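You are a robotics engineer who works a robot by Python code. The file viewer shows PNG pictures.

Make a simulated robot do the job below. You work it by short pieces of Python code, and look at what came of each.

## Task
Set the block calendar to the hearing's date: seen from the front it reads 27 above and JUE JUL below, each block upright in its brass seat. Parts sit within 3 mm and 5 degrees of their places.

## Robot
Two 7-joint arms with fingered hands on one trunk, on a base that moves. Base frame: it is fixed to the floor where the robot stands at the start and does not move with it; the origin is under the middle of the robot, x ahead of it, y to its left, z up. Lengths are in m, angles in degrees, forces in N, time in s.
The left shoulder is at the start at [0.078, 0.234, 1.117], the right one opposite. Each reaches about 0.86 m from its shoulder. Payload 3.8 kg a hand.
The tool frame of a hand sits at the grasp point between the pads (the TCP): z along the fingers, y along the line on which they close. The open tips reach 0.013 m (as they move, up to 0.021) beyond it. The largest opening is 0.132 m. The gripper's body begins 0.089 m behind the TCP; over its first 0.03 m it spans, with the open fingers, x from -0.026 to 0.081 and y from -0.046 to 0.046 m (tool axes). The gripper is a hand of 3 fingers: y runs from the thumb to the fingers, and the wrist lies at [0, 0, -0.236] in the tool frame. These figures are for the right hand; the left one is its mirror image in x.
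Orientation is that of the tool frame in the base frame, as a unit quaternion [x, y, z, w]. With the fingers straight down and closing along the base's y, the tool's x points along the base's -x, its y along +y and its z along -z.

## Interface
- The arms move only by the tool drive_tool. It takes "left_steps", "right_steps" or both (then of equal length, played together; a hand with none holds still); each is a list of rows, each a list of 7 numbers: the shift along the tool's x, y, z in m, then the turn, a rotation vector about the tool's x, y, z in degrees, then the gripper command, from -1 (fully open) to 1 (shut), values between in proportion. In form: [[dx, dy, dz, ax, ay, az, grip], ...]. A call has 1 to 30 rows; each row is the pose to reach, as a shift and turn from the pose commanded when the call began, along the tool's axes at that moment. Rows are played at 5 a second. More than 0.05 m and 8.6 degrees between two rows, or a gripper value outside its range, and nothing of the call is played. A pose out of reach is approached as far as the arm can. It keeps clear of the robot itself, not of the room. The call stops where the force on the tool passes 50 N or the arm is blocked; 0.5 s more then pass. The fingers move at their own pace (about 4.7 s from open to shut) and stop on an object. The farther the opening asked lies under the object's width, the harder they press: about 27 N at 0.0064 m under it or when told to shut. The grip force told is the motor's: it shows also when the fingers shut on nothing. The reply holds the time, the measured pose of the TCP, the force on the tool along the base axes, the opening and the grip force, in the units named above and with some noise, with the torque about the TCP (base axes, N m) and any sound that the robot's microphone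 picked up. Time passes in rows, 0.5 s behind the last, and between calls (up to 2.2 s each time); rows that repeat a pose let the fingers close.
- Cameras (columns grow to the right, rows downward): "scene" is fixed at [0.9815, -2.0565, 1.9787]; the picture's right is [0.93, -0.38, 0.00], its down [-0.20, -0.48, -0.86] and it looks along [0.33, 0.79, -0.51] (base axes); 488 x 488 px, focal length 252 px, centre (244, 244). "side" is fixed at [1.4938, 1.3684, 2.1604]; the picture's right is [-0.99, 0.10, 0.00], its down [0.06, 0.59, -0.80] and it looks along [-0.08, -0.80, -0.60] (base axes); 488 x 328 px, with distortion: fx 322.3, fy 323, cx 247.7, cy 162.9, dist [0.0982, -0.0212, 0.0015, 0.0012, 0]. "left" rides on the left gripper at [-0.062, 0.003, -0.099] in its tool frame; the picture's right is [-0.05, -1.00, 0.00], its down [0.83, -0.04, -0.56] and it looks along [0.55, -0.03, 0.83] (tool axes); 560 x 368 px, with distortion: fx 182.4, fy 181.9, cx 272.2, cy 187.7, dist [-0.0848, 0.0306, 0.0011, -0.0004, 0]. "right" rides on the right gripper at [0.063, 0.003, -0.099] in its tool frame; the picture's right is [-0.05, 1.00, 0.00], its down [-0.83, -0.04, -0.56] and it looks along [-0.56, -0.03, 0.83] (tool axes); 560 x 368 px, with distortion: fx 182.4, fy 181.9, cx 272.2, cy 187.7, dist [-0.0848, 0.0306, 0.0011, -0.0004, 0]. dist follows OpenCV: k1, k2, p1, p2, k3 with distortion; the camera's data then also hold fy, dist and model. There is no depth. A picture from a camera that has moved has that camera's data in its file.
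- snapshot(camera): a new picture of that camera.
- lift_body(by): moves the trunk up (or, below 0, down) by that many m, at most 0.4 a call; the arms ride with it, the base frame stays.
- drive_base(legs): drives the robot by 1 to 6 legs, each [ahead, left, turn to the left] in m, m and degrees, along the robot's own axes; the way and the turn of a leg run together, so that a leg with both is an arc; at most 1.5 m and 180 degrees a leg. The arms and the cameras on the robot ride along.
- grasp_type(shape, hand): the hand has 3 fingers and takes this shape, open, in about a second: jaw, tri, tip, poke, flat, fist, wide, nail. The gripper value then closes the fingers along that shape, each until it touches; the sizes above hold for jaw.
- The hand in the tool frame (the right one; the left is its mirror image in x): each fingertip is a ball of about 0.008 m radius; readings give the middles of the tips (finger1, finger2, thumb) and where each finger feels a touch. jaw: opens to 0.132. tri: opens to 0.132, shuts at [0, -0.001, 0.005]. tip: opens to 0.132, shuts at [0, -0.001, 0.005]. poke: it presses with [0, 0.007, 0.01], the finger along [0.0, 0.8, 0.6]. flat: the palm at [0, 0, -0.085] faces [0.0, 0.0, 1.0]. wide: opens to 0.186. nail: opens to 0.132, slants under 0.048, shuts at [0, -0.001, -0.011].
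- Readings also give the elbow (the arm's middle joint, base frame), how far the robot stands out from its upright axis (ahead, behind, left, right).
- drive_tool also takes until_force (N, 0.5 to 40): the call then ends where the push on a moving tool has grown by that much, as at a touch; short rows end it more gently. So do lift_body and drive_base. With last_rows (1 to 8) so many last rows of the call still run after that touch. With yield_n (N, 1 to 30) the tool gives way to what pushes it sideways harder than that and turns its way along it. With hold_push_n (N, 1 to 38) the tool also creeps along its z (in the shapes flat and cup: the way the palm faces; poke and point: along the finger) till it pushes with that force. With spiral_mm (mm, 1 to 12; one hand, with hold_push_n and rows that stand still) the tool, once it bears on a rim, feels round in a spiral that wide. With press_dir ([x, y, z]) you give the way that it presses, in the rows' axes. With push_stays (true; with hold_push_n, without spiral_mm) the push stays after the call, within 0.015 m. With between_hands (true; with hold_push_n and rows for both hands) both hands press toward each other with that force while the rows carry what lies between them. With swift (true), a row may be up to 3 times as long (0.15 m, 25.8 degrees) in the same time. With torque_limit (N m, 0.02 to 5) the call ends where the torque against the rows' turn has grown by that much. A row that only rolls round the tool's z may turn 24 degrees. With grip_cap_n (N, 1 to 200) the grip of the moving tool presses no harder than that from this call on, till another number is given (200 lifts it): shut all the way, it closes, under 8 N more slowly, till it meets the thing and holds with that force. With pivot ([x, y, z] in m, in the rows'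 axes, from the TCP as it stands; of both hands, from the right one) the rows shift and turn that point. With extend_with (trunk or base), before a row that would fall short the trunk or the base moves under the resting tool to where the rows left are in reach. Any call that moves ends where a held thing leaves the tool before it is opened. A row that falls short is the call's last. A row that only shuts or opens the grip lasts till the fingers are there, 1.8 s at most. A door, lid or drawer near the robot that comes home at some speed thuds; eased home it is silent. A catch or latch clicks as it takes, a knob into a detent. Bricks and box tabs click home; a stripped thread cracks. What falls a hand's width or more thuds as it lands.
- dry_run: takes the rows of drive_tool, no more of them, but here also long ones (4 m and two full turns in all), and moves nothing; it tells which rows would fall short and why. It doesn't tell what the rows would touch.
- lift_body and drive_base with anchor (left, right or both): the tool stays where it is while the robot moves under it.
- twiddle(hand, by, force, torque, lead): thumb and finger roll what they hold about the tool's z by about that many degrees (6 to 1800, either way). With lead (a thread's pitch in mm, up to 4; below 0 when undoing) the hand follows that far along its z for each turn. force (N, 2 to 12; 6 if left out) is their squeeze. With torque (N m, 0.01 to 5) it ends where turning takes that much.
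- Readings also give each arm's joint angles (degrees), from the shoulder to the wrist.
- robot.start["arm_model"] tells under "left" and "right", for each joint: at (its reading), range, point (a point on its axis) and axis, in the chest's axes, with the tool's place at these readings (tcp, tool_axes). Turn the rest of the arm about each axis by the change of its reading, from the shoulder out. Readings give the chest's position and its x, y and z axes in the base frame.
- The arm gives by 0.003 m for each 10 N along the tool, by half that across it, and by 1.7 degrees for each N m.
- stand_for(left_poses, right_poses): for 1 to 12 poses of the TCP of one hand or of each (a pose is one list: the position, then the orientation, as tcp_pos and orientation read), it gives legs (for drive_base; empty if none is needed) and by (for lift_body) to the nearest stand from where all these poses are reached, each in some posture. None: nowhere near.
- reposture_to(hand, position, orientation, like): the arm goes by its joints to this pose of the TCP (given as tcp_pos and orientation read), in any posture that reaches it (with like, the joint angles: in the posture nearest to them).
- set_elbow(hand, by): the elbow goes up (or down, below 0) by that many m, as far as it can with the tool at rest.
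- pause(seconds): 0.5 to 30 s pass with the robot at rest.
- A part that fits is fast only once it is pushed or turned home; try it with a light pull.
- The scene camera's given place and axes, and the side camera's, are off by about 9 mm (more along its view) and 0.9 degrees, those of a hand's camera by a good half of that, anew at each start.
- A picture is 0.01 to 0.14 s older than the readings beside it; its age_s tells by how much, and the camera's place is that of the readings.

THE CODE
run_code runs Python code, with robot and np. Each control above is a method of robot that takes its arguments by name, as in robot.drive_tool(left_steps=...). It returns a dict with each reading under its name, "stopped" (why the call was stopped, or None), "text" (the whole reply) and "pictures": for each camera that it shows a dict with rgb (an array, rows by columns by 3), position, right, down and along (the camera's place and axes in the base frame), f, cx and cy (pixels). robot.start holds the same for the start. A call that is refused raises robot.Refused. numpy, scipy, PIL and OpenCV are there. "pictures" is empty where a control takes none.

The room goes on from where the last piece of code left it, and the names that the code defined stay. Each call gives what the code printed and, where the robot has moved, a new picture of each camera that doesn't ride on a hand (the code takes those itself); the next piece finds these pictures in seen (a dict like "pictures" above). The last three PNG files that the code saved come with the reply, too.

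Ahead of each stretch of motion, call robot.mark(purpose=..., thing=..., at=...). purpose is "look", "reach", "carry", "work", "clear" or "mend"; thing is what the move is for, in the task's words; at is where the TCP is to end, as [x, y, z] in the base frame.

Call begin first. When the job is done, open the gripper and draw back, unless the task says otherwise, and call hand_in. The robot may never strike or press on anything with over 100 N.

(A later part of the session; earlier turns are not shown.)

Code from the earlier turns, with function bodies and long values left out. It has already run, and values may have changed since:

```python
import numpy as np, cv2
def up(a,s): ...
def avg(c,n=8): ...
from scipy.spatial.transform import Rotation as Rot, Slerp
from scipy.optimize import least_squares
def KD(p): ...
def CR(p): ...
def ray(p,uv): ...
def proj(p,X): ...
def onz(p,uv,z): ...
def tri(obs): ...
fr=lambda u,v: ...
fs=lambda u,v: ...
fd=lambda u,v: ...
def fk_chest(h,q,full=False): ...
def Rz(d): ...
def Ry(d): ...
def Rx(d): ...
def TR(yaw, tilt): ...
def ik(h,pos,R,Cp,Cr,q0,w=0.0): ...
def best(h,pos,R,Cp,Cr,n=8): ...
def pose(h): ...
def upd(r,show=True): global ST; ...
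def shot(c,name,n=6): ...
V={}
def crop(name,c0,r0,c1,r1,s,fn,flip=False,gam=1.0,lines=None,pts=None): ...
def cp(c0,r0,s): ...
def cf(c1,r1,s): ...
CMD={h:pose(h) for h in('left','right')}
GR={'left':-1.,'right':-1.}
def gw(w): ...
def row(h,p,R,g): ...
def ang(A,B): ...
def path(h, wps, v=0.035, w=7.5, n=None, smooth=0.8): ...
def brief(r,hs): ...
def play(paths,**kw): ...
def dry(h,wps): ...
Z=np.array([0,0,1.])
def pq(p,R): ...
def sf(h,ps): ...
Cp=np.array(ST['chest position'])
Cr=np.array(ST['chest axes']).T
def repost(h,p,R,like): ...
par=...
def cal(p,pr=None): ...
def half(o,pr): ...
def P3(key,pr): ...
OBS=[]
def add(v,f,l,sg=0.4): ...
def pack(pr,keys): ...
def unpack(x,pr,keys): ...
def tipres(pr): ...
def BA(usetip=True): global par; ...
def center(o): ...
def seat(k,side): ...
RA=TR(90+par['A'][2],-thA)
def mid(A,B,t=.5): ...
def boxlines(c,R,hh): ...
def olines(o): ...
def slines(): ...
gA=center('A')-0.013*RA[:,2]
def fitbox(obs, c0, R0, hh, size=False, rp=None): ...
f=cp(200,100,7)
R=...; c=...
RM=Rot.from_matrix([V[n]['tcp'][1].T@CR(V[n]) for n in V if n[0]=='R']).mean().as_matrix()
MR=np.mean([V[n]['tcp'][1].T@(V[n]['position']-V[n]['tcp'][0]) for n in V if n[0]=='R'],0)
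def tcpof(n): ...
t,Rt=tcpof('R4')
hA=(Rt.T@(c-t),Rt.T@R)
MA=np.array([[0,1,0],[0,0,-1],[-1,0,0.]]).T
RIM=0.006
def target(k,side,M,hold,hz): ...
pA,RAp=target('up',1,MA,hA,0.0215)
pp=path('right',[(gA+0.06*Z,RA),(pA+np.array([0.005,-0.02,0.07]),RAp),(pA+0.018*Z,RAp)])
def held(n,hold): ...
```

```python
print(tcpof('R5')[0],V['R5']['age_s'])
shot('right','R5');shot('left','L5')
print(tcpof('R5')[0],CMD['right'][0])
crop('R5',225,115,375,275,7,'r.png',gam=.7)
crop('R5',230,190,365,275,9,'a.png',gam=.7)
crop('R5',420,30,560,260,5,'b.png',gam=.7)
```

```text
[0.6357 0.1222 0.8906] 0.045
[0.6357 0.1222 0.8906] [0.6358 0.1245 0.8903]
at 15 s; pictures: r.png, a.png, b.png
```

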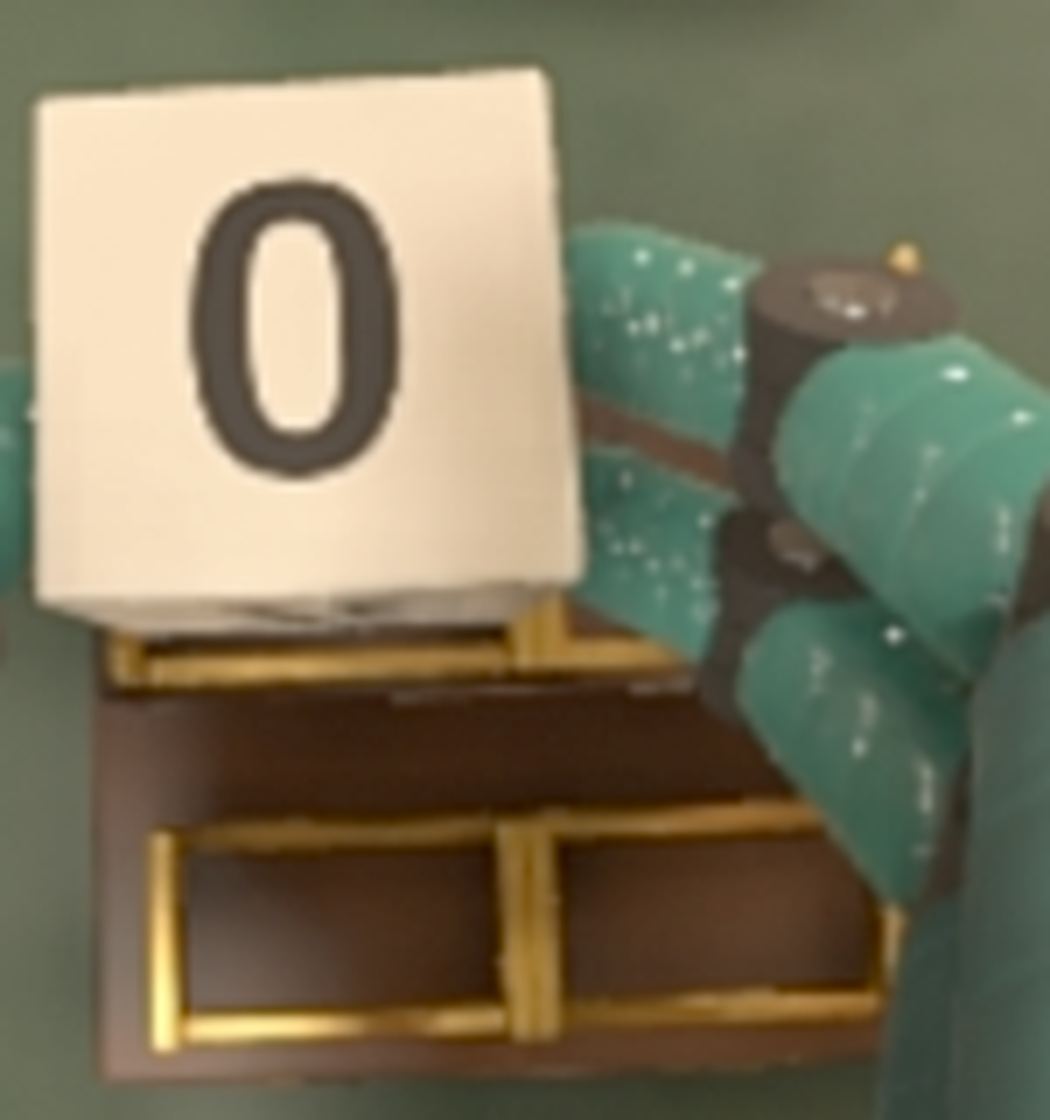

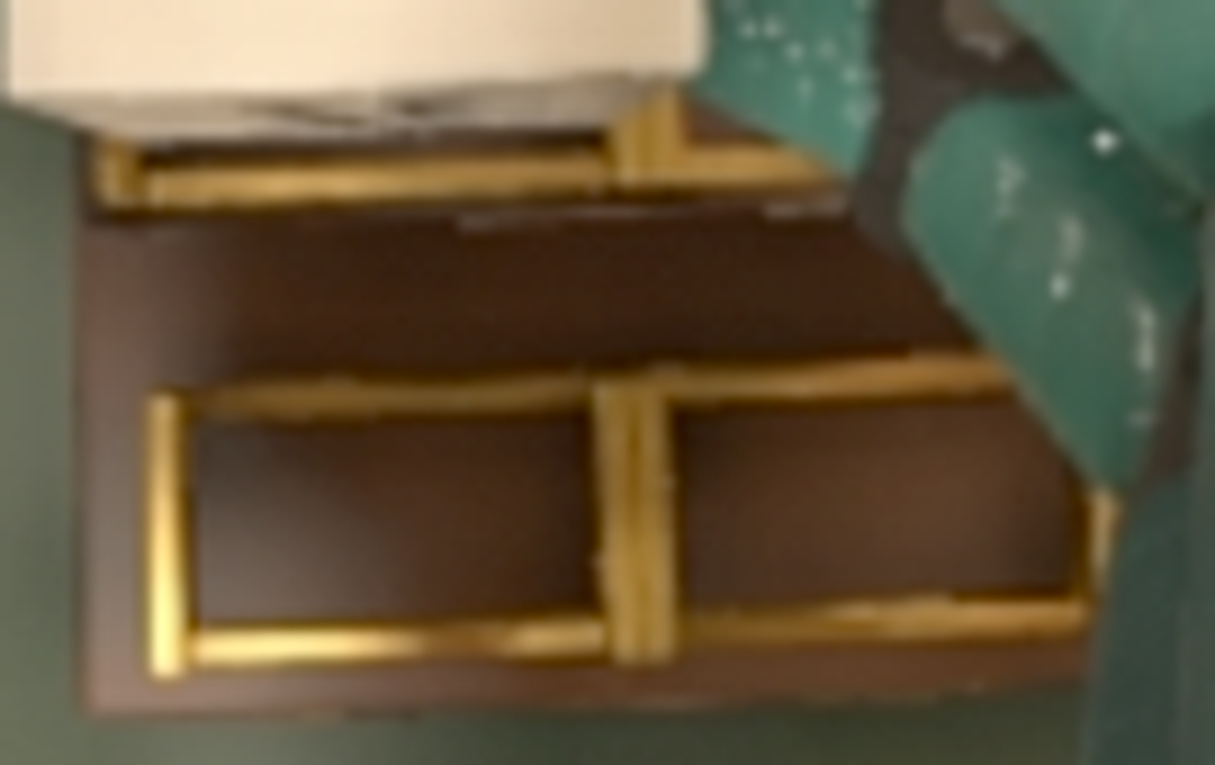

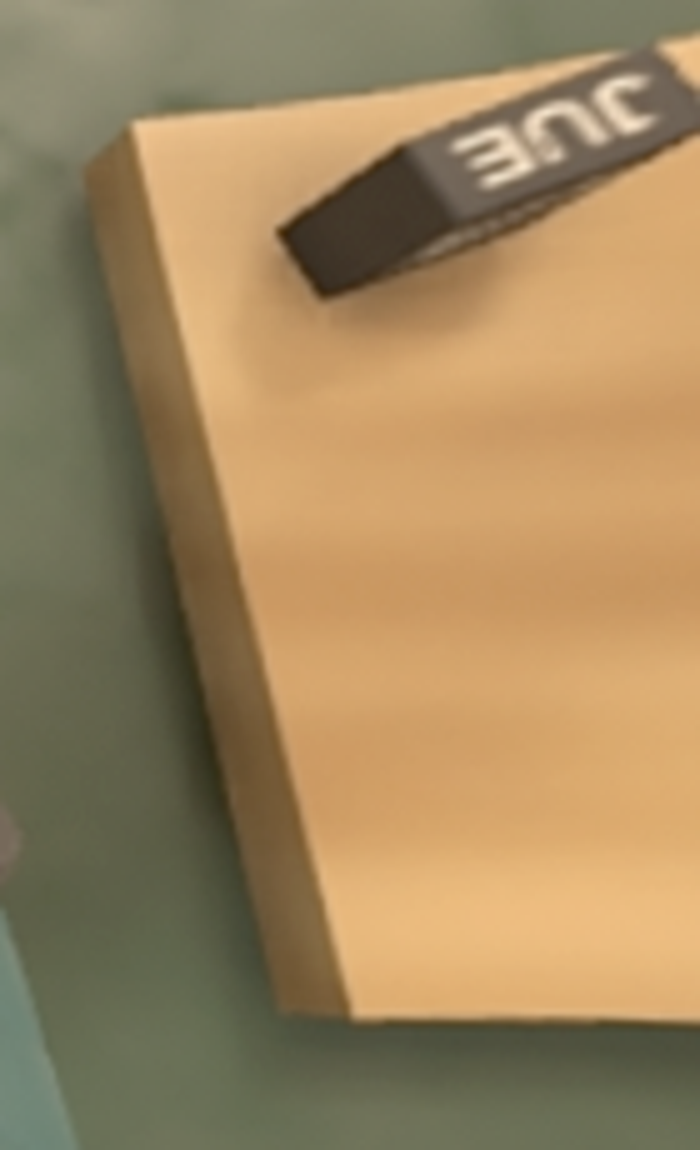

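```python
add('R5',cp(230,190,9),[(('lo',-1,1),(168,649)),(('lo',1,1),(163,402)),(('lo',-1,0),(642,634)),(('lo',1,0),(632,388)),(('lo',-1,-1),(1110,612)),(('up',-1,1),(117,188)),(('up',-1,0),(650,166))],.25)
add('R5',cp(225,115,7),[(('up',1,-1),(904,258))],.5)
add('R5',cp(420,30,5),[(('bFL',),(132,123)),(('bNL',),(352,1018)),(('black',1,1,-1),(275,232)),(('black',-1,1,-1),(324,299)),(('black',1,1,1),(405,143)),(('black',-1,1,1),(452,224)),(('black',1,-1,1),(655,42))],.6)
import inspect
NS=np.array([.7,.7,.7,.1,.1,.1])
def BA(show=True):
    global par
    views=sorted({o[0] for o in OBS})
    for v in views: par.setdefault('n_'+v,np.zeros(6))
    keys=list(par)
    def f(x):
        pr=unpack(x,par,keys); res=[]
        for v in views:
            ob=[o for o in OBS if o[0]==v]
            res.append(((proj(cal(v,pr),[P3(o[1],pr) for o in ob])-[o[2] for o in ob])/np.array([o[3] for o in ob])[:,None]).ravel())
        for v in views: res.append(pr['n_'+v]/NS)
        res+= [pr['cr']/[3,3,3,.4,.4,.4],pr['cl']/[3,3,3,.4,.4,.4],(pr['rt']-8.5)/1,tipres(pr)*0.5]
        return np.concatenate(res)
    r=least_squares(f,pack(par,keys),loss='soft_l1',x_scale='jac',max_nfev=25); par=unpack(r.x,par,keys)
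    print('rms',np.sqrt(np.mean(r.fun**2)))
    if show:
        for k in keys: print(k,par[k])
BA()
def seat(k,side): return P3((k,0,side*0.5*(1+0.00185/par['sd'][2])),par)
crop('L5',225,180,335,280,10,'l.png',gam=.7)
print(V['L5']['position'],V['L3']['position'])
```

```text
rms 0.8345390264466858
cr [ 1.4832  1.5034 -0.7692 -0.1185  0.1851  0.1705]
cl [ 3.2654  0.1407  1.8205 -0.0349 -0.4664  0.4947]
zb [0.8154]
dim [0.0431 0.0427 0.0212]
A [  0.792   -0.2138 -12.1848]
B [ 0.6639 -0.3811 26.8176]
blue [  0.8093  -0.3067 -13.5912]
black [ 0.7884 -0.1419 21.135 ]
red [ 0.6673 -0.2367  3.9435]
green [ 0.6727 -0.3113  4.522 ]
stand [0.586  0.0945 3.9932]
sd [0.8253 0.8496 0.0506 0.0258 0.0596 0.0485]
bNL [ 0.6033 -0.105 ]
bFL [ 0.8227 -0.0898]
bFR [ 0.8467 -0.4294]
bNR [ 0.6268 -0.4439]
rt [8.2088]
n_L0 [ 0.1328 -0.2353 -0.2102  0.0166 -0.0272  0.0514]
n_L1 [ 0.4991  0.4142  0.3243 -0.0236  0.0945 -0.0819]
n_L2 [-0.1857  0.2904  0.3645 -0.0072 -0.0866  0.0277]
n_R0 [ 0.0154  0.0891  0.0836  0.008  -0.0006  0.0108]
n_R1 [-0.3031  0.7541  0.825  -0.0677 -0.099   0.2194]
n_R2 [ 0.3704  0.0366 -0.022   0.0619  0.1184 -0.0305]
n_L3 [-0.252  -0.4768 -0.3764  0.0117  0.0041  0.0105]
n_R3 [-0.1607 -0.0152 -0.4543 -0.0364 -0.0149 -0.0224]
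n_R5 [-0.8131 -0.2801 -0.29    0.0108 -0.0163 -0.0325]
[0.6346 0.4023 0.971 ] [0.6347 0.4021 0.9713]
at 15 s; pictures: l.png
```

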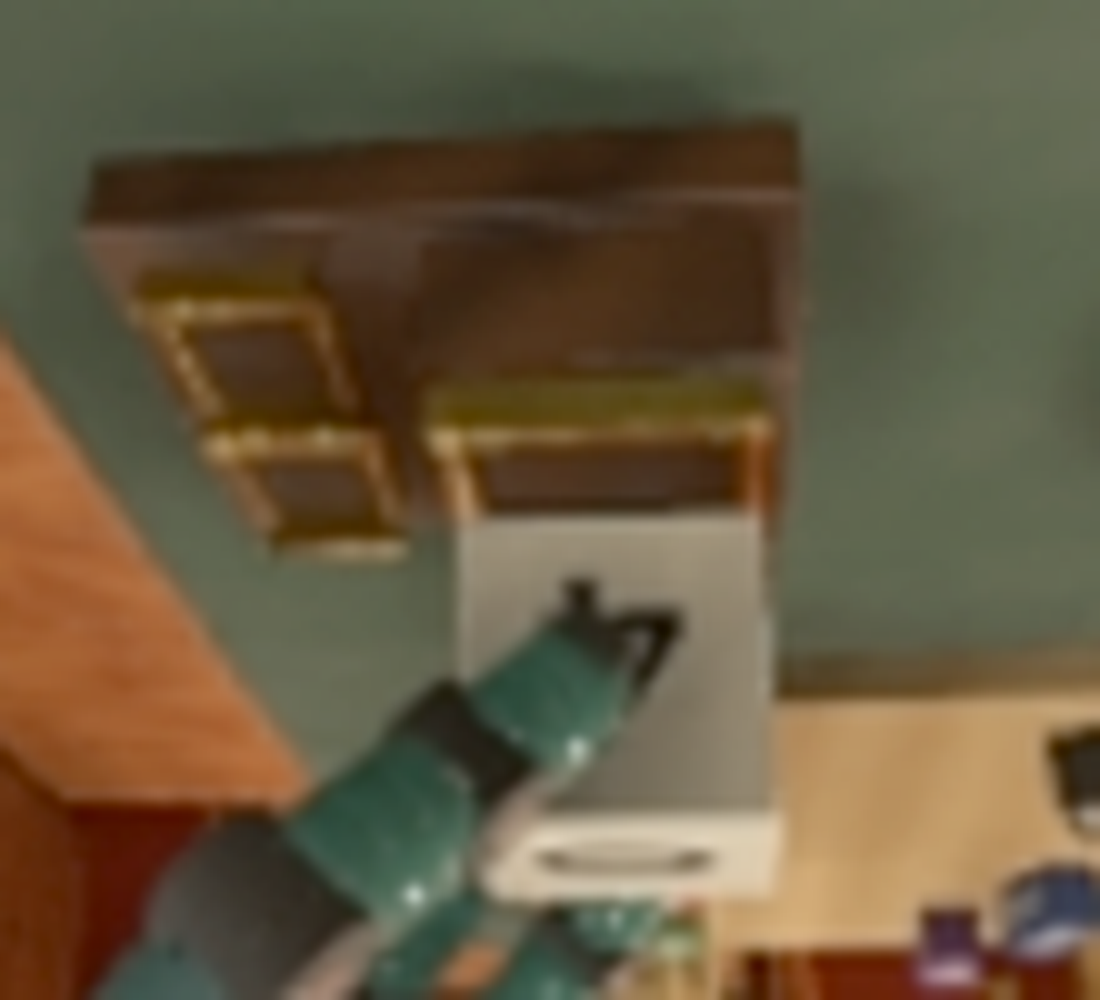

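```python
def fitview(v,obs):
    # fit this view's own small pose error to the stand
    def f(x):
        pr=dict(par);pr['n_'+v]=x
        return np.concatenate([((proj(cal(v,pr),[P3(k,pr) for k,uv in obs])-[uv for k,uv in obs])/0.3).ravel(),x/NS])
    r=least_squares(f,np.zeros(6)); par['n_'+v]=r.x; print(v,r.x,'res px',(r.fun[:-6]*.3).round(2))
fl=cp(225,180,10)
fitview('L5',[(k,fl(*u)) for k,u in[(('lo',-1,1),(154,309)),(('lo',1,1),(312,304)),(('lo',-1,0),(228,444)),(('lo',1,0),(367,440)),(('lo',-1,-1),(287,552)),(('lo',1,-1),(400,549)),(('up',-1,1),(446,437)),(('up',1,1),(761,424))]])
f=cp(225,115,7)
c0,R0=held('R5',hA)
obs=[('R5',k,f(*u)) for k,u in[((1,1,1),(36,100)),((1,-1,1),(546,68)),((-1,-1,1),(584,579)),((-1,1,1),(36,600))]]
obsL=[('L5',k,fl(*u)) for k,u in[((-1,1,-1),(463,519)),((1,1,-1),(757,510)),((1,1,1),(780,812)),((1,-1,1),(774,888))]]
def rel(c,R,k,side,hz):
    Rs=Rz(par['stand'][2]); print('offset from seated, mm',Rs.T@(c-seat(k,side)-Z*(hz-RIM))*1000,'turn',Rot.from_matrix(Rs.T@R).as_rotvec(degrees=True))
rel(c0,R0@MA.T,'up',1,.0215)
c,R=fitbox(obs,c0,R0@MA.T,half('A',par),rp=1);rel(c,R,'up',1,.0215)
c,R=fitbox(obs+obsL,c0,R0@MA.T,half('A',par),rp=1);rel(c,R,'up',1,.0215)
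```

```text
L5 [-0.2007  0.0121 -0.3637  0.0285 -0.0347 -0.0135] res px [ 0.04  0.26 -0.21  0.05 -0.15  0.12 -0.32  0.02 -0.38 -0.22  0.6  -0.3  -0.19  0.02  0.51 -0.03]
offset from seated, mm [-0.5532 -2.1899 18.0499] turn [0.1342 0.3706 0.1013]
shift mm [0.5627 1.2186 2.9745] turn [-0.6232 -0.4921  0.1988] res [ 0.19 -0.25 -0.15  0.21  0.09 -0.19 -0.14  0.23 -0.25 -0.2   0.08]
offset from seated, mm [ 0.093  -1.0135 21.0244] turn [-0.5228 -0.0761  0.2985]
shift mm [1.0047 1.3515 1.3627] turn [-0.6694 -0.5691  0.2037] res [ 0.67  0.4  -0.75  0.89 -0.65 -0.6   0.42 -0.22  0.38  0.9   0.04  0.74 -0.1   0.49  0.23  0.43 -0.27 -0.23  0.08]
offset from seated, mm [ 0.5432 -0.9117 19.4126] turn [-0.5743 -0.1497  0.3033]
at 15 s; pictures: none, as the robot has not moved
```

```python
Rs=Rz(par['stand'][2])
p0,R0=CMD['right']
R1=Rot.from_rotvec(Rs@[0.4,0,-0.25],degrees=True).as_matrix()@R0
p1=p0+Rs@np.array([-0.0003,0.001,0])
g0=GR['right']
r=play({'right':[(p1-Z*d*1e-3,R1,g0) for d in[2,5,8,11,13,15,16.5,17.5,18.5,19.3,20,20.7,21.4,22]]},until_force=2.5)
shot('right','R6');shot('left','L6')
print(tcpof('R6')[0]-tcpof('R5')[0])
crop('R6',215,105,385,290,6,'r.png',gam=.7)
crop('L6',225,180,335,280,10,'l.png',gam=.7)
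```

```text
t 17.2 stopped stopped in row 7 (right hand): the force on the tool changed by as much as was asked; the commanded pose now lies on the row's line, as far along as the tool got
right pos [0.6362 0.1248 0.8791] err mm [ 0.799  -0.7069 10.7602] rot err [ 0.1   0.22 -0.13]
   right_wrist_force: [0.0, -0.3, -0.5]
   right_torque: [0.01, 0.01, -0.03]
   right_grip_width: 0.0396
   right_grip_force: 14.1
   right_shape: jaw
   right_fingertips: [[0.0118, 0.0271, 0.0057], [-0.0117, 0.0284, 0.0052], [0.0004, -0.0282, 0.0035]]
   right_touch: [[0.0124, 0.0224, 0.005], [-0.0123, 0.0225, 0.0049], [-0.0002, -0.0224, 0.0034]]
   right_joint angles: [119.4, 17.9, -90.7, 119.4, -129.5, 98.8, 36.0]
   right_elbow: [0.624, -0.1314, 1.1384]
   right joints allow a turn about the tool's z of: [150.0, -230.0]
   robot x, y, heading: [0.2262, 0.0307, 0.0]
   chest position: [0.259, 0.0297, 1.1052]
   stopped in row 7 (right hand): the force on the tool changed by as much as was asked; the commanded pose now lies on the row's line, as far along as the tool got
[ 0.0003  0.0017 -0.0128]
at 17 s; pictures: scene, side, r.png, l.png
```

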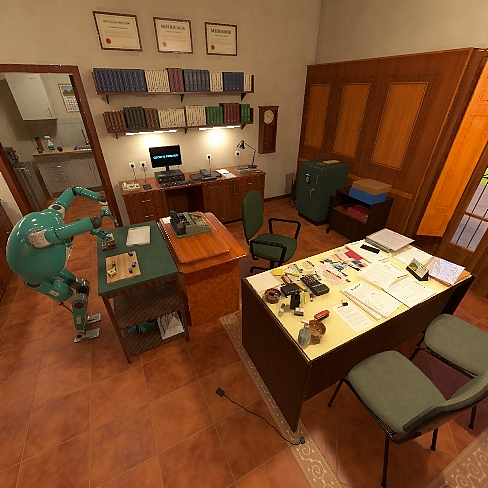

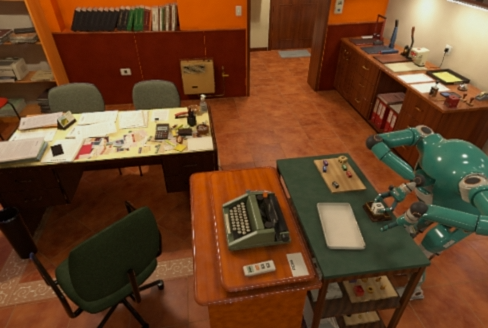

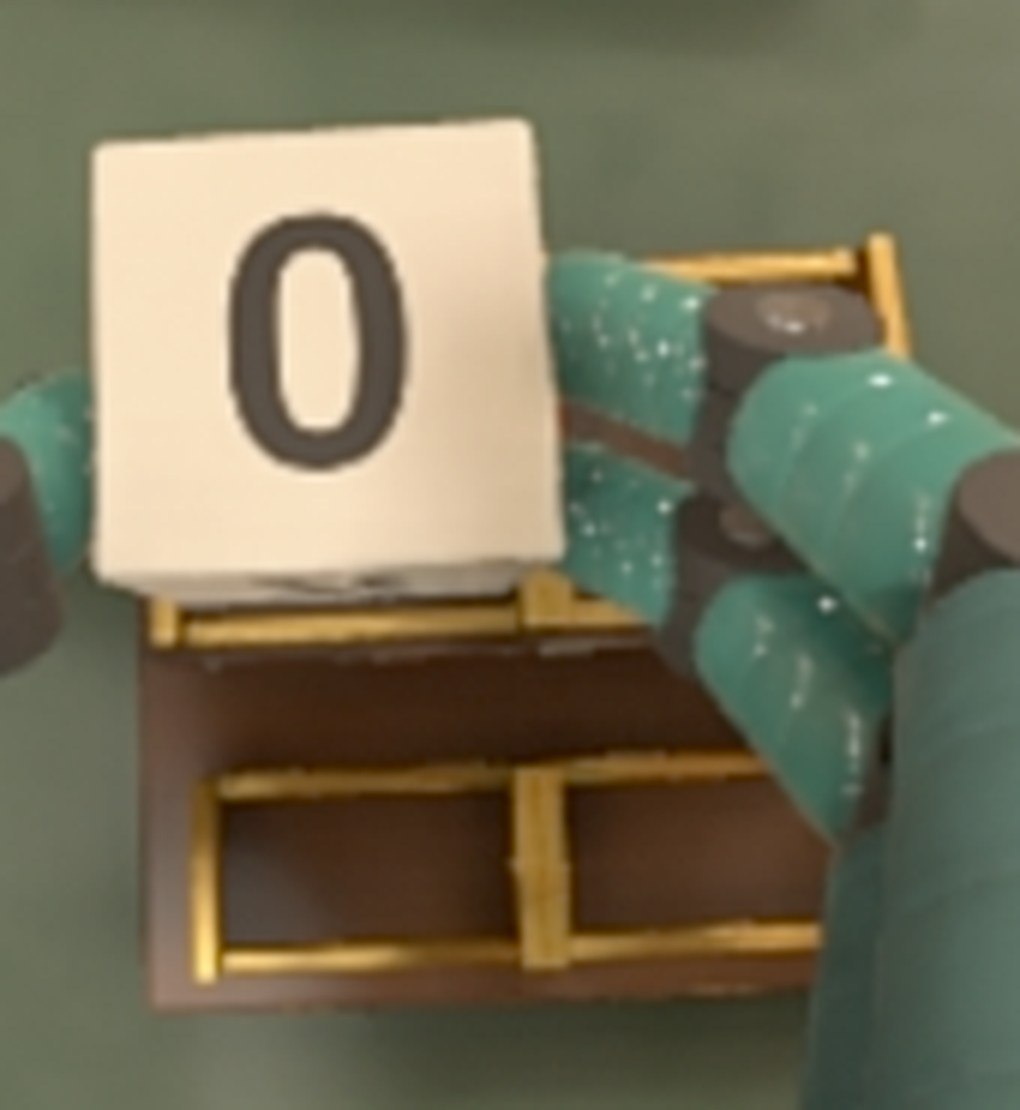

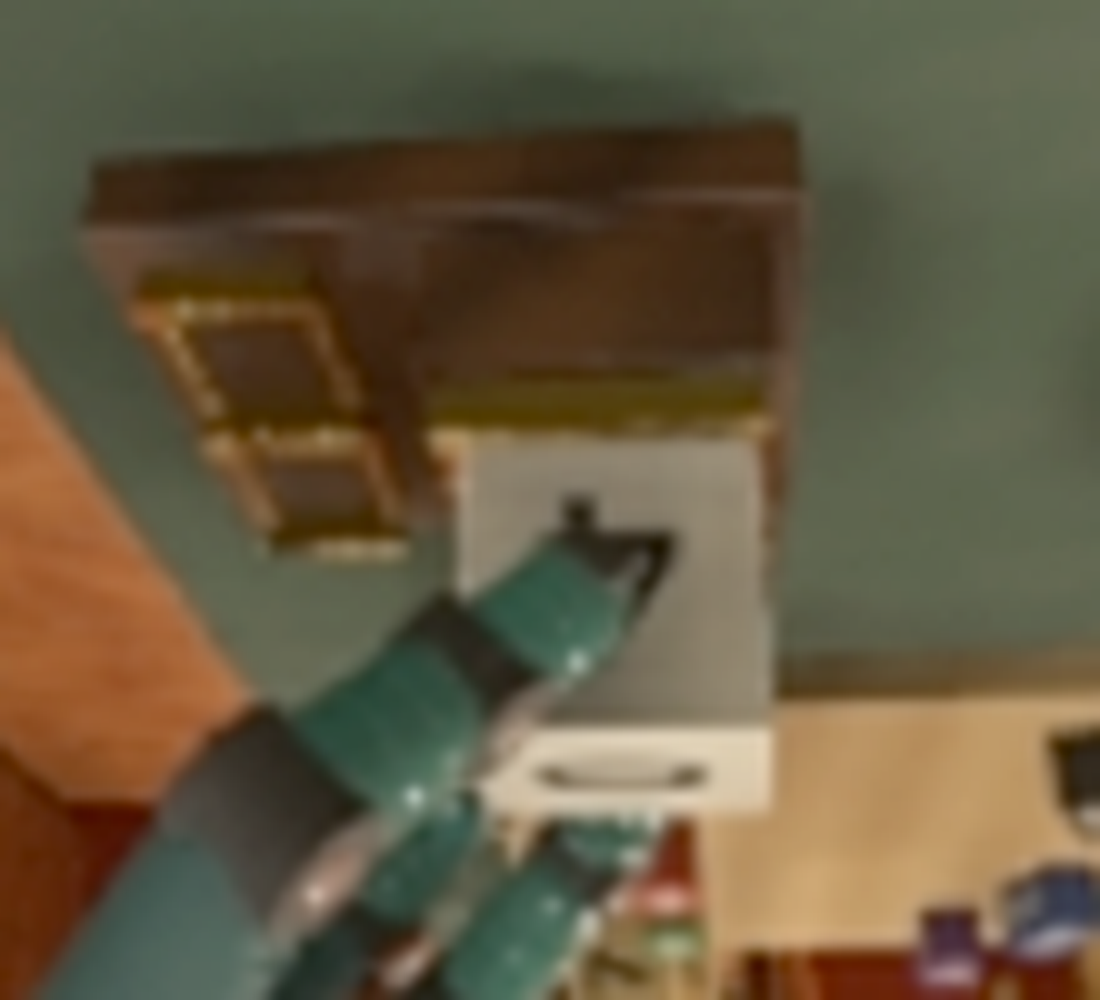

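```python
f=cp(215,105,6)
o6=[(k,f(*u)) for k,u in[(('lo',-1,1),(206,961)),(('lo',1,1),(205,786)),(('lo',-1,0),(545,949)),(('lo',1,0),(539,773)),(('up',-1,1),(165,631)),(('up',-1,0),(549,613)),(('up',1,-1),(882,262))]]
fitview('R6',o6); par['n_L6']=par['n_L5'].copy()
c0,R0=held('R6',hA)
obs=[('R6',k,f(*u)) for k,u in[((1,1,1),(93,146)),((1,-1,1),(531,118)),((-1,-1,1),(564,556)),((-1,1,1),(94,575))]]
obsL=[('L6',k,fl(*u)) for k,u in[((-1,1,-1),(465,443)),((1,1,-1),(757,433)),((1,1,1),(774,727)),((1,-1,1),(769,806))]]
c,R=fitbox(obs,c0,R0@MA.T,half('A',par),rp=1);rel(c,R,'up',1,.0215)
c,R=fitbox(obs+obsL,c0,R0@MA.T,half('A',par)*1.015,rp=1);rel(c,R,'up',1,.0215)
crop(cal('R6'),225,185,325,225,12,'r.png',gam=.7)
crop(cal('R6'),225,185,325,225,12,'a.png',gam=.7,lines=boxlines(c,R,half('A',par)*1.015)+slines())
```

```text
R6 [-0.9164 -0.1813 -1.6682 -0.0127 -0.0563 -0.216 ] res px [ 0.14  0.15 -0.41  0.17  0.24  0.15 -0.54  0.14  0.62  0.17  0.08  0.43 -0.35 -1.23]
shift mm [0.1492 1.0631 4.3907] turn [-0.6521 -0.4913  0.4467] res [ 0.23 -0.26 -0.19  0.2   0.11 -0.14 -0.15  0.21 -0.26 -0.2   0.18]
offset from seated, mm [0.1002 0.5528 9.6635] turn [-0.1817 -0.2714 -0.0035]
shift mm [0.7529 1.3332 1.9577] turn [-0.3079 -0.4807  0.5042] res [ 0.36 -0.02 -0.45  0.61 -0.14 -0.24  0.08  0.12  0.17  0.34 -0.06  0.27  0.33  0.1   0.45  0.48 -0.12 -0.19  0.2 ]
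offset from seated, mm [0.7212 0.7802 7.2305] turn [ 0.1624 -0.2832  0.0546]
at 17 s; pictures: r.png, a.png
```

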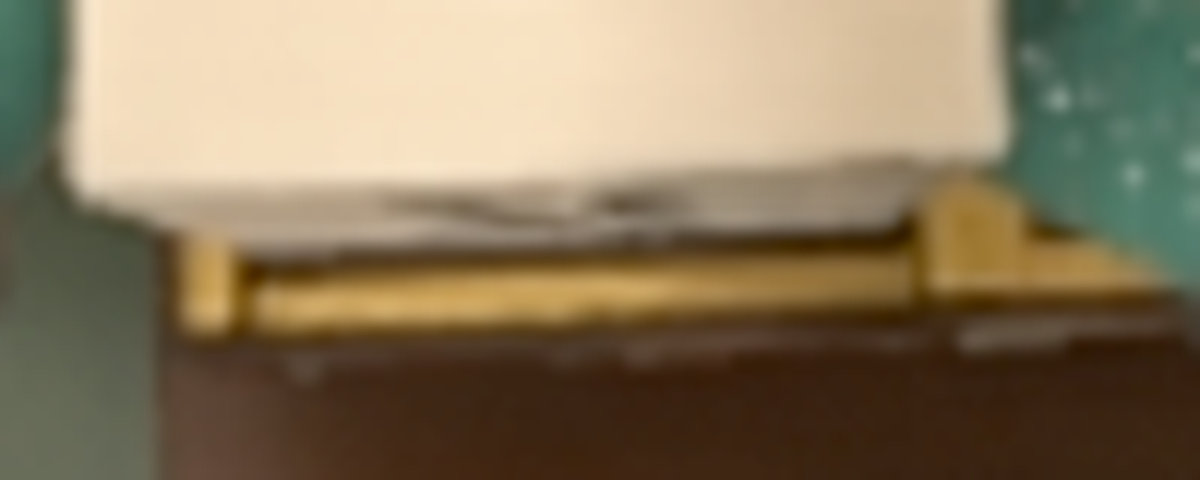

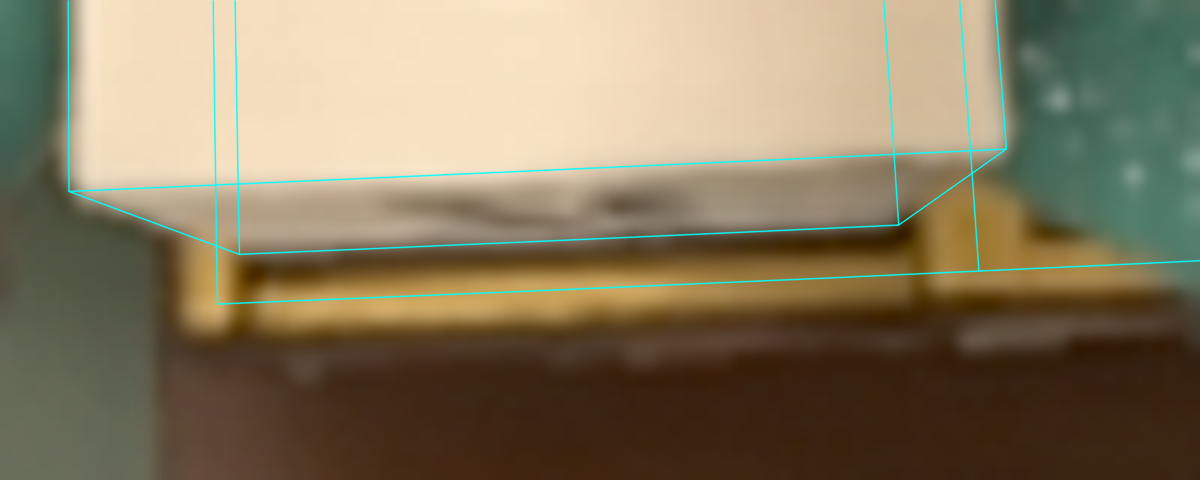

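```python
CMD['right']=tcpof('R6')
p0,R0=CMD['right']
p1=p0+Rs@np.array([-0.0010,-0.0008,0])
r=play({'right':[(p1-Z*d*1e-3,R0,g0) for d in[-0.4,0.5,2,3.5,5,6,6.7,7.4,8.1,8.8]]},until_force=3)
shot('right','R7');shot('left','L7')
print(tcpof('R7')[0]-tcpof('R6')[0])
crop('R7',215,105,385,290,6,'r.png',gam=.7)
crop('L7',225,180,335,280,10,'l.png',gam=.7)
```

```text
t 20.1 stopped stopped in row 10 (right hand): the force on the tool changed by as much as was asked; the commanded pose now lies on the row's line, as far along as the tool got
right pos [0.6341 0.126  0.87  ] err mm [-0.9318  2.9596  0.9743] rot err [-0.1   0.03  0.05]
   right_wrist_force: [-0.8, -0.7, 1.3]
   right_torque: [-0.04, 0.0, 0.03]
   right_grip_width: 0.0396
   right_grip_force: 14.0
   right_shape: jaw
   right_fingertips: [[0.0118, 0.0271, 0.0057], [-0.0117, 0.0284, 0.0052], [0.0004, -0.0282, 0.0035]]
   right_touch: [[0.0119, 0.0226, 0.0047], [-0.0123, 0.0228, 0.0051], [0.0007, -0.0215, 0.0044]]
   right_joint angles: [118.8, 17.3, -91.6, 119.2, -130.4, 98.7, 36.5]
   right_elbow: [0.6219, -0.13, 1.1277]
   right joints allow a turn about the tool's z of: [150.0, -240.0]
   robot x, y, heading: [0.2262, 0.0307, 0.0]
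   chest position: [0.259, 0.0297, 1.1052]
   stopped in row 10 (right hand): the force on the tool changed by as much as was asked; the commanded pose now lies on the row's line, as far along as the tool got
[-0.0025  0.0006 -0.0069]
at 20 s; pictures: scene, side, r.png, l.png
```

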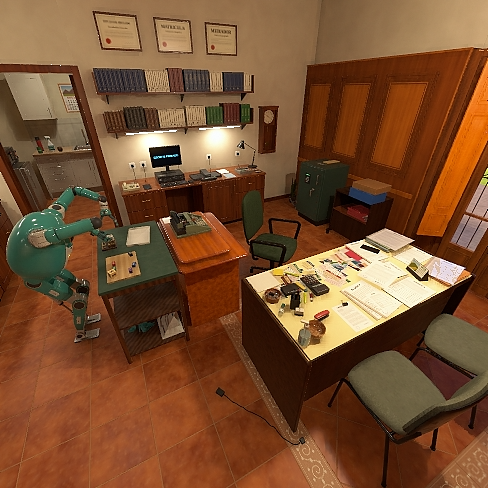

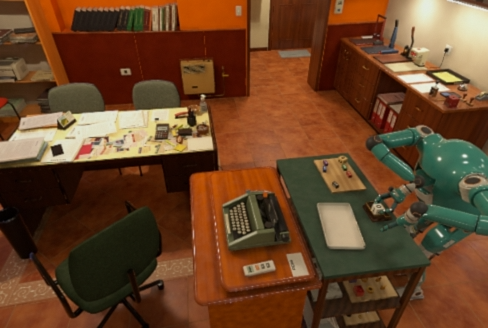

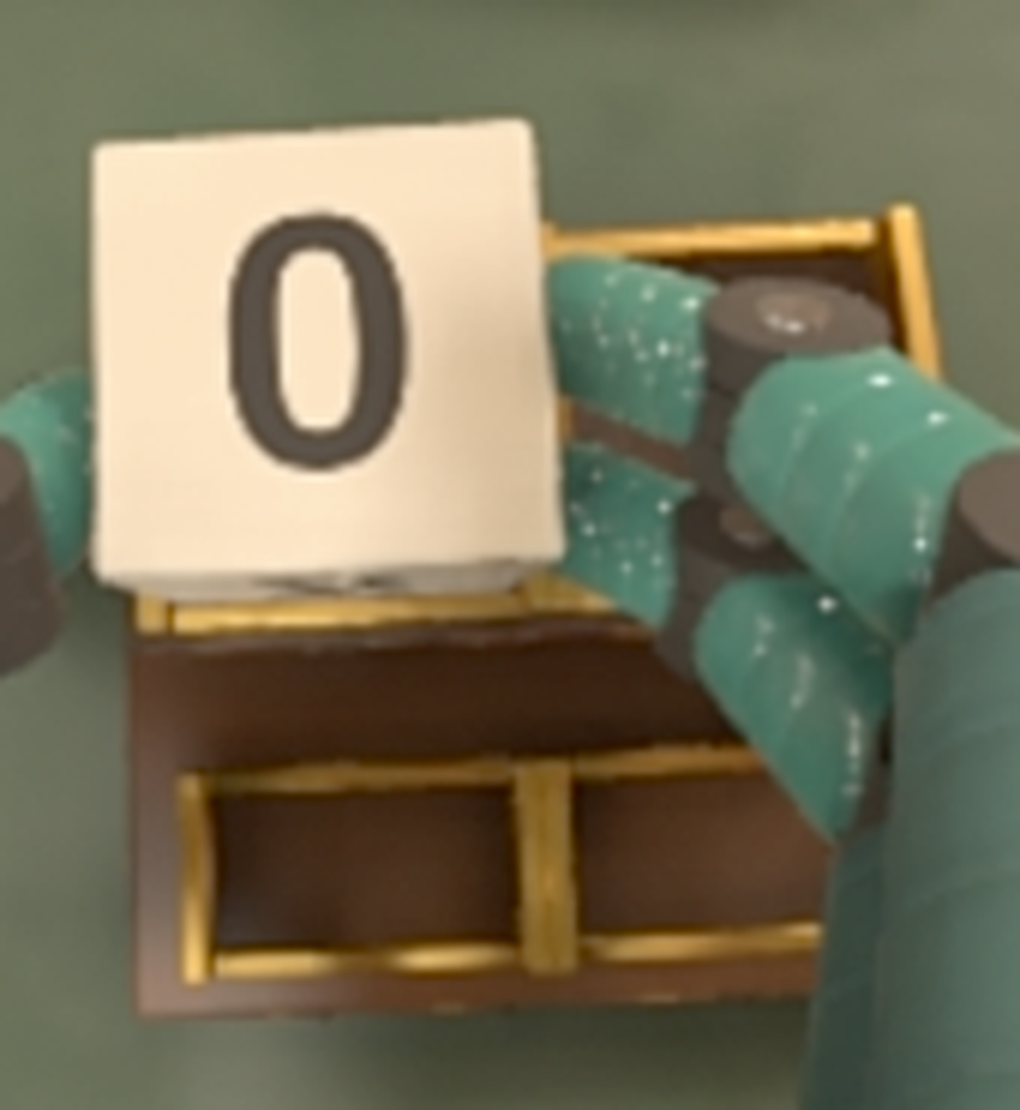

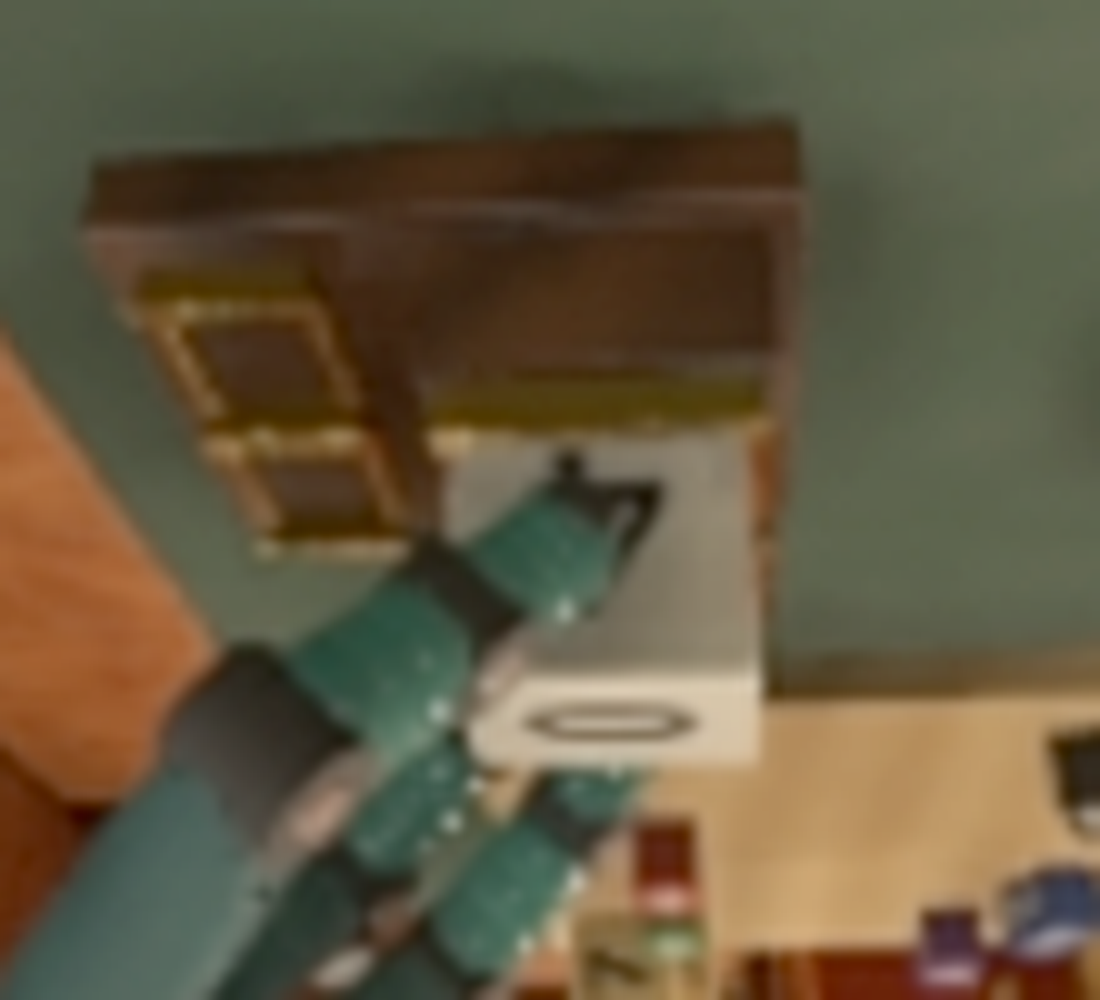

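```python
CMD['right']=((tcpof('R7')[0]+pose('right')[0])/2,mid(tcpof('R7')[1],pose('right')[1]))
p0,R0=CMD['right']
cJ=center('black'); yJ=par['black'][2]; sJ=seat('lo',1)+Z*(0.0106-RIM)
print(cJ,yJ,sJ)
for th in(45,52,58):
    RJ=TR(180+yJ,th); gJ=cJ-0.011*RJ[:,2]; RJp=TR(4,-(90-th)); pJ=sJ-0.011*RJp[:,2]
    Rm=mid(RJ,RJp@Rz(180))
    for sg in(1,-1):
        print(th,sg)
        r=dry('right',[(p0+0.05*Z-0.01*R0[:,2],R0),(gJ-0.06*RJ[:,2]+0.03*Z,RJ),(gJ,RJ),(gJ+0.07*Z,RJ),((gJ+pJ)/2+0.1*Z,Rm@Rz(90*sg)),(pJ+0.06*Z,RJp),(pJ,RJp)])
    for m,q in best('right',gJ,RJ,Cp,Cr,14)[:6]: print('      ',round(m),q.round(),'elbow',Cp+Cr@fk_chest('right',q,True)[2][3])
```

```text
[ 0.7884 -0.1419  0.826 ] 21.134957882346605 [0.5841 0.1206 0.8299]
45 1
right hand would fall short: row 6, 7 (row 6: joint 6, 7 at its end (1 is at the shoulder); short by 0.064 m and 36.0 degrees; the last pose is in reach with the trunk moved by 0.05 m; with extend_with the robot looks for a place from which the rows are in reach)
right fingertips at the last pose, as now bent (base frame): [[0.57, 0.147, 0.826], [0.587, 0.148, 0.843], [0.582, 0.092, 0.835]]
45 -1
right hand would fall short: row 6, 7 (row 6: joint 6, 7 at its end (1 is at the shoulder); short by 0.028 m and 42.0 degrees; the last pose is in reach with the trunk moved by 0.05 m; with extend_with the robot looks for a place from which the rows are in reach)
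right fingertips at the last pose, as now bent (base frame): [[0.57, 0.147, 0.826], [0.587, 0.148, 0.843], [0.582, 0.092, 0.835]]
       20 [  51.   60.  -33.  124. -144.   67.  -47.] elbow [ 0.4588 -0.4489  0.9536]
       20 [ 51.  60. -32. 124.  36. -67. 132.] elbow [ 0.458  -0.4477  0.9508]
       20 [  55.   64.  -39.  124. -143.   64.  -42.] elbow [ 0.4663 -0.4572  0.9779]
       20 [  55.   65.  -40.  124. -143.   63.  -42.] elbow [ 0.4673 -0.4581  0.9814]
       20 [  59.   67.  -44.  124. -143.   61.  -38.] elbow [ 0.4725 -0.462   0.9982]
       20 [  59.   68.  -45.  124. -143.   61.  -38.] elbow [ 0.4734 -0.4626  1.0012]
52 1
right hand would fall short: row 6, 7 (row 6: joint 6, 7 at its end (1 is at the shoulder); short by 0.059 m and 33.0 degrees; another posture of the arm reaches the last pose; with extend_with the robot looks for a place from which the rows are in reach)
right fingertips at the last pose, as now bent (base frame): [[0.57, 0.147, 0.827], [0.589, 0.148, 0.842], [0.583, 0.092, 0.835]]
52 -1
right hand would fall short: row 6, 7 (row 6: joint 6, 7 at its end (1 is at the shoulder); short by 0.025 m and 38.0 degrees; another posture of the arm reaches the last pose; with extend_with the robot looks for a place from which the rows are in reach)
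right fingertips at the last pose, as now bent (base frame): [[0.57, 0.147, 0.827], [0.589, 0.148, 0.842], [0.583, 0.092, 0.835]]
       19 [ 36.  37. -12. 125.  27. -72. 110.] elbow [ 0.3996 -0.3806  0.8434]
       12 [  41.   53.  -24.  125. -152.   64.  -53.] elbow [ 0.4228 -0.4364  0.9052]
       12 [  39.   50.  -21.  125. -152.   66.  -56.] elbow [ 0.4176 -0.4271  0.8916]
       12 [  42.   55.  -26.  126. -152.   63.  -50.] elbow [ 0.427  -0.4432  0.9166]
       12 [  42.   55.  -26.  126. -152.   63.  -50.] elbow [ 0.4271 -0.4433  0.9168]
       12 [  42.   56.  -27.  126. -152.   62.  -50.] elbow [ 0.4281 -0.4447  0.9194]
58 1
right hand would fall short: row 2, 3, 4, 6, 7 (row 2: joint 3, 4 at its end (1 is at the shoulder); short by 0.13 m and 9.0 degrees; another posture of the arm reaches the last pose; with extend_with the robot looks for a place from which the rows are in reach)
right fingertips at the last pose, as now bent (base frame): [[0.57, 0.147, 0.829], [0.59, 0.148, 0.841], [0.583, 0.092, 0.836]]
58 -1
right hand would fall short: row 2, 3, 4, 6, 7 (row 2: joint 3, 4 at its end (1 is at the shoulder); short by 0.13 m and 9.0 degrees; another posture of the arm reaches the last pose; with extend_with the robot looks for a place from which the rows are in reach)
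right fingertips at the last pose, as now bent (base frame): [[0.57, 0.147, 0.829], [0.59, 0.148, 0.841], [0.583, 0.092, 0.836]]
       18 [ 29.  21.  -2. 126.  22. -70.  93.] elbow [ 0.3587 -0.3127  0.7971]
       18 [ 31.  34. -10. 126.  23. -64. 107.] elbow [ 0.3712 -0.3702  0.8266]
       18 [ 31.  36. -11. 126.  23. -63. 109.] elbow [ 0.3744 -0.3805  0.8339]
       18 [ 40.  58. -29. 126.  19. -55. 136.] elbow [ 0.4137 -0.4544  0.922 ]
       7 [  30.   33.   -9.  126. -157.   65.  -74.] elbow [ 0.3706 -0.3681  0.8252]
       7 [  31.   36.  -11.  126. -157.   63.  -71.] elbow [ 0.3744 -0.3807  0.8341]
at 20 s; pictures: scene, side
```

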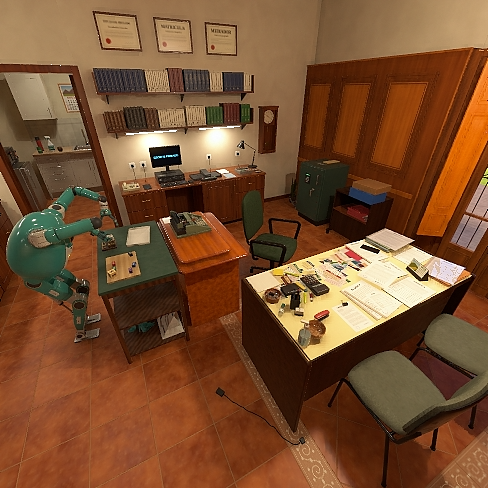

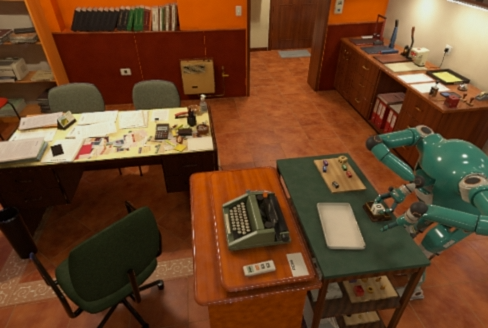

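```python
thJ=52
RJ=TR(180+yJ,thJ); gJ=cJ-0.011*RJ[:,2]; preJ=gJ-0.035*RJ[:,2]+0.03*Z
robot.mark(purpose='clear',thing='white number block (2)',at=[float(x) for x in p0+0.05*Z])
r=play({'right':[(p0,R0,gw(0.06))]})
robot.mark(purpose='reach',thing='black weekday block (JUE)',at=[float(x) for x in gJ])
pp=path('right',[(p0+0.06*Z-0.005*R0[:,2],R0,gw(0.075)),(preJ+np.array([-0.03,0.08,0.04]),mid(R0,RJ,.8),gw(0.1)),(preJ,RJ,gw(0.1))],smooth=0.5)
print(np.array([x[0] for x in pp]))
t=robot.dry_run(right_steps=[row('right',*x) for x in pp])['text'];print(t)
if t.startswith('every'):
    r=play({'right':pp})
    r=upd(robot.grasp_type(shape='tip',hand='right'),False);GR['right']=-1;brief(r,['right'])
    shot('right','R8');shot('left','L8')
    crop(cal('R8'),0,0,560,368,2,'r.png',lines=olines('black')+olines('blue'))
    crop('L8',225,180,335,280,10,'l.png',gam=.7)
```

```text
t 21.2 stopped None
right pos [0.6341 0.126  0.8698] err mm [ 0.2971  0.7541 -0.6858] rot err [ 0.    0.08 -0.1 ]
   right_wrist_force: [-0.1, -0.2, 0.0]
   right_mean force: [0.1, -0.05, 0.35]
   right_torque: [0.0, -0.02, -0.01]
   right_grip_width: 0.0593
   right_grip_force: 0.0
   right_shape: jaw
   right_fingertips: [[0.0121, 0.0378, 0.0053], [-0.0116, 0.0389, 0.0047], [0.0004, -0.0392, 0.0043]]
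   right_joint angles: [118.7, 17.3, -91.6, 119.2, -130.5, 98.7, 36.6]
   right_elbow: [0.6219, -0.13, 1.1277]
   right joints allow a turn about the tool's z of: [150.0, -240.0]
   robot x, y, heading: [0.2262, 0.0307, 0.0]
   chest position: [0.259, 0.0297, 1.1052]
[[ 0.6333  0.1252  0.8791]
 [ 0.6321  0.1248  0.9046]
 [ 0.6348  0.116   0.929 ]
 [ 0.6473  0.089   0.9323]
 [ 0.662   0.0579  0.9308]
 [ 0.6767  0.0268  0.9293]
 [ 0.6914 -0.0044  0.9278]
 [ 0.7061 -0.0355  0.9262]
 [ 0.7204 -0.0665  0.9234]
 [ 0.7326 -0.0964  0.9133]
 [ 0.7437 -0.1257  0.8989]
 [ 0.7519 -0.1476  0.888 ]
 [ 0.7546 -0.1549  0.8843]]
every row is in reach
right fingertips at the last pose, as now bent (base frame): [[0.781, -0.186, 0.891], [0.767, -0.192, 0.872], [0.745, -0.118, 0.882]]
t 24.3 stopped None
right pos [ 0.7567 -0.1557  0.8857] err mm [ 2.0616 -0.7523  1.398 ] rot err [-0.22 -0.18  0.15]
   right_wrist_force: [1.0, 0.0, -0.4]
   right_torque: [0.0, 0.0, 0.0]
   right_grip_width: 0.0976
   right_grip_force: 0.0
   right_shape: jaw
   right_fingertips: [[0.0118, 0.0566, 0.0059], [-0.013, 0.0569, 0.0051], [0.0009, -0.0589, 0.0038]]
   right_joint angles: [108.1, 85.8, -103.7, 135.8, -161.4, 45.8, 1.4]
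   right_elbow: [0.4865, -0.4678, 1.1686]
   right joints allow a turn about the tool's z of: [280.0, -170.0]
   robot x, y, heading: [0.2262, 0.0308, 0.0]
   chest position: [0.258, 0.0307, 1.1044]
t 25.2 stopped None
right pos [ 0.7568 -0.1554  0.886 ] err mm [ 2.1616 -0.4523  1.698 ] rot err [-0.19 -0.07  0.06]
   right_wrist_force: [0.1, 0.2, -0.8]
   right_torque: [-0.01, -0.01, 0.0]
   right_grip_width: 0.1311
   right_grip_force: 0.1
   right_shape: tip
   right_fingertips: [[0.0122, 0.0735, 0.0059], [-0.0116, 0.0728, 0.0048], [0.0001, -0.0749, 0.0045]]
   right_joint angles: [108.1, 85.7, -103.7, 135.8, -161.3, 45.9, 1.4]
   right_elbow: [0.4859, -0.4677, 1.168]
   robot x, y, heading: [0.2262, 0.0307, 0.0]
   chest position: [0.258, 0.0306, 1.1043]
at 25 s; pictures: scene, side, r.png, l.png
```

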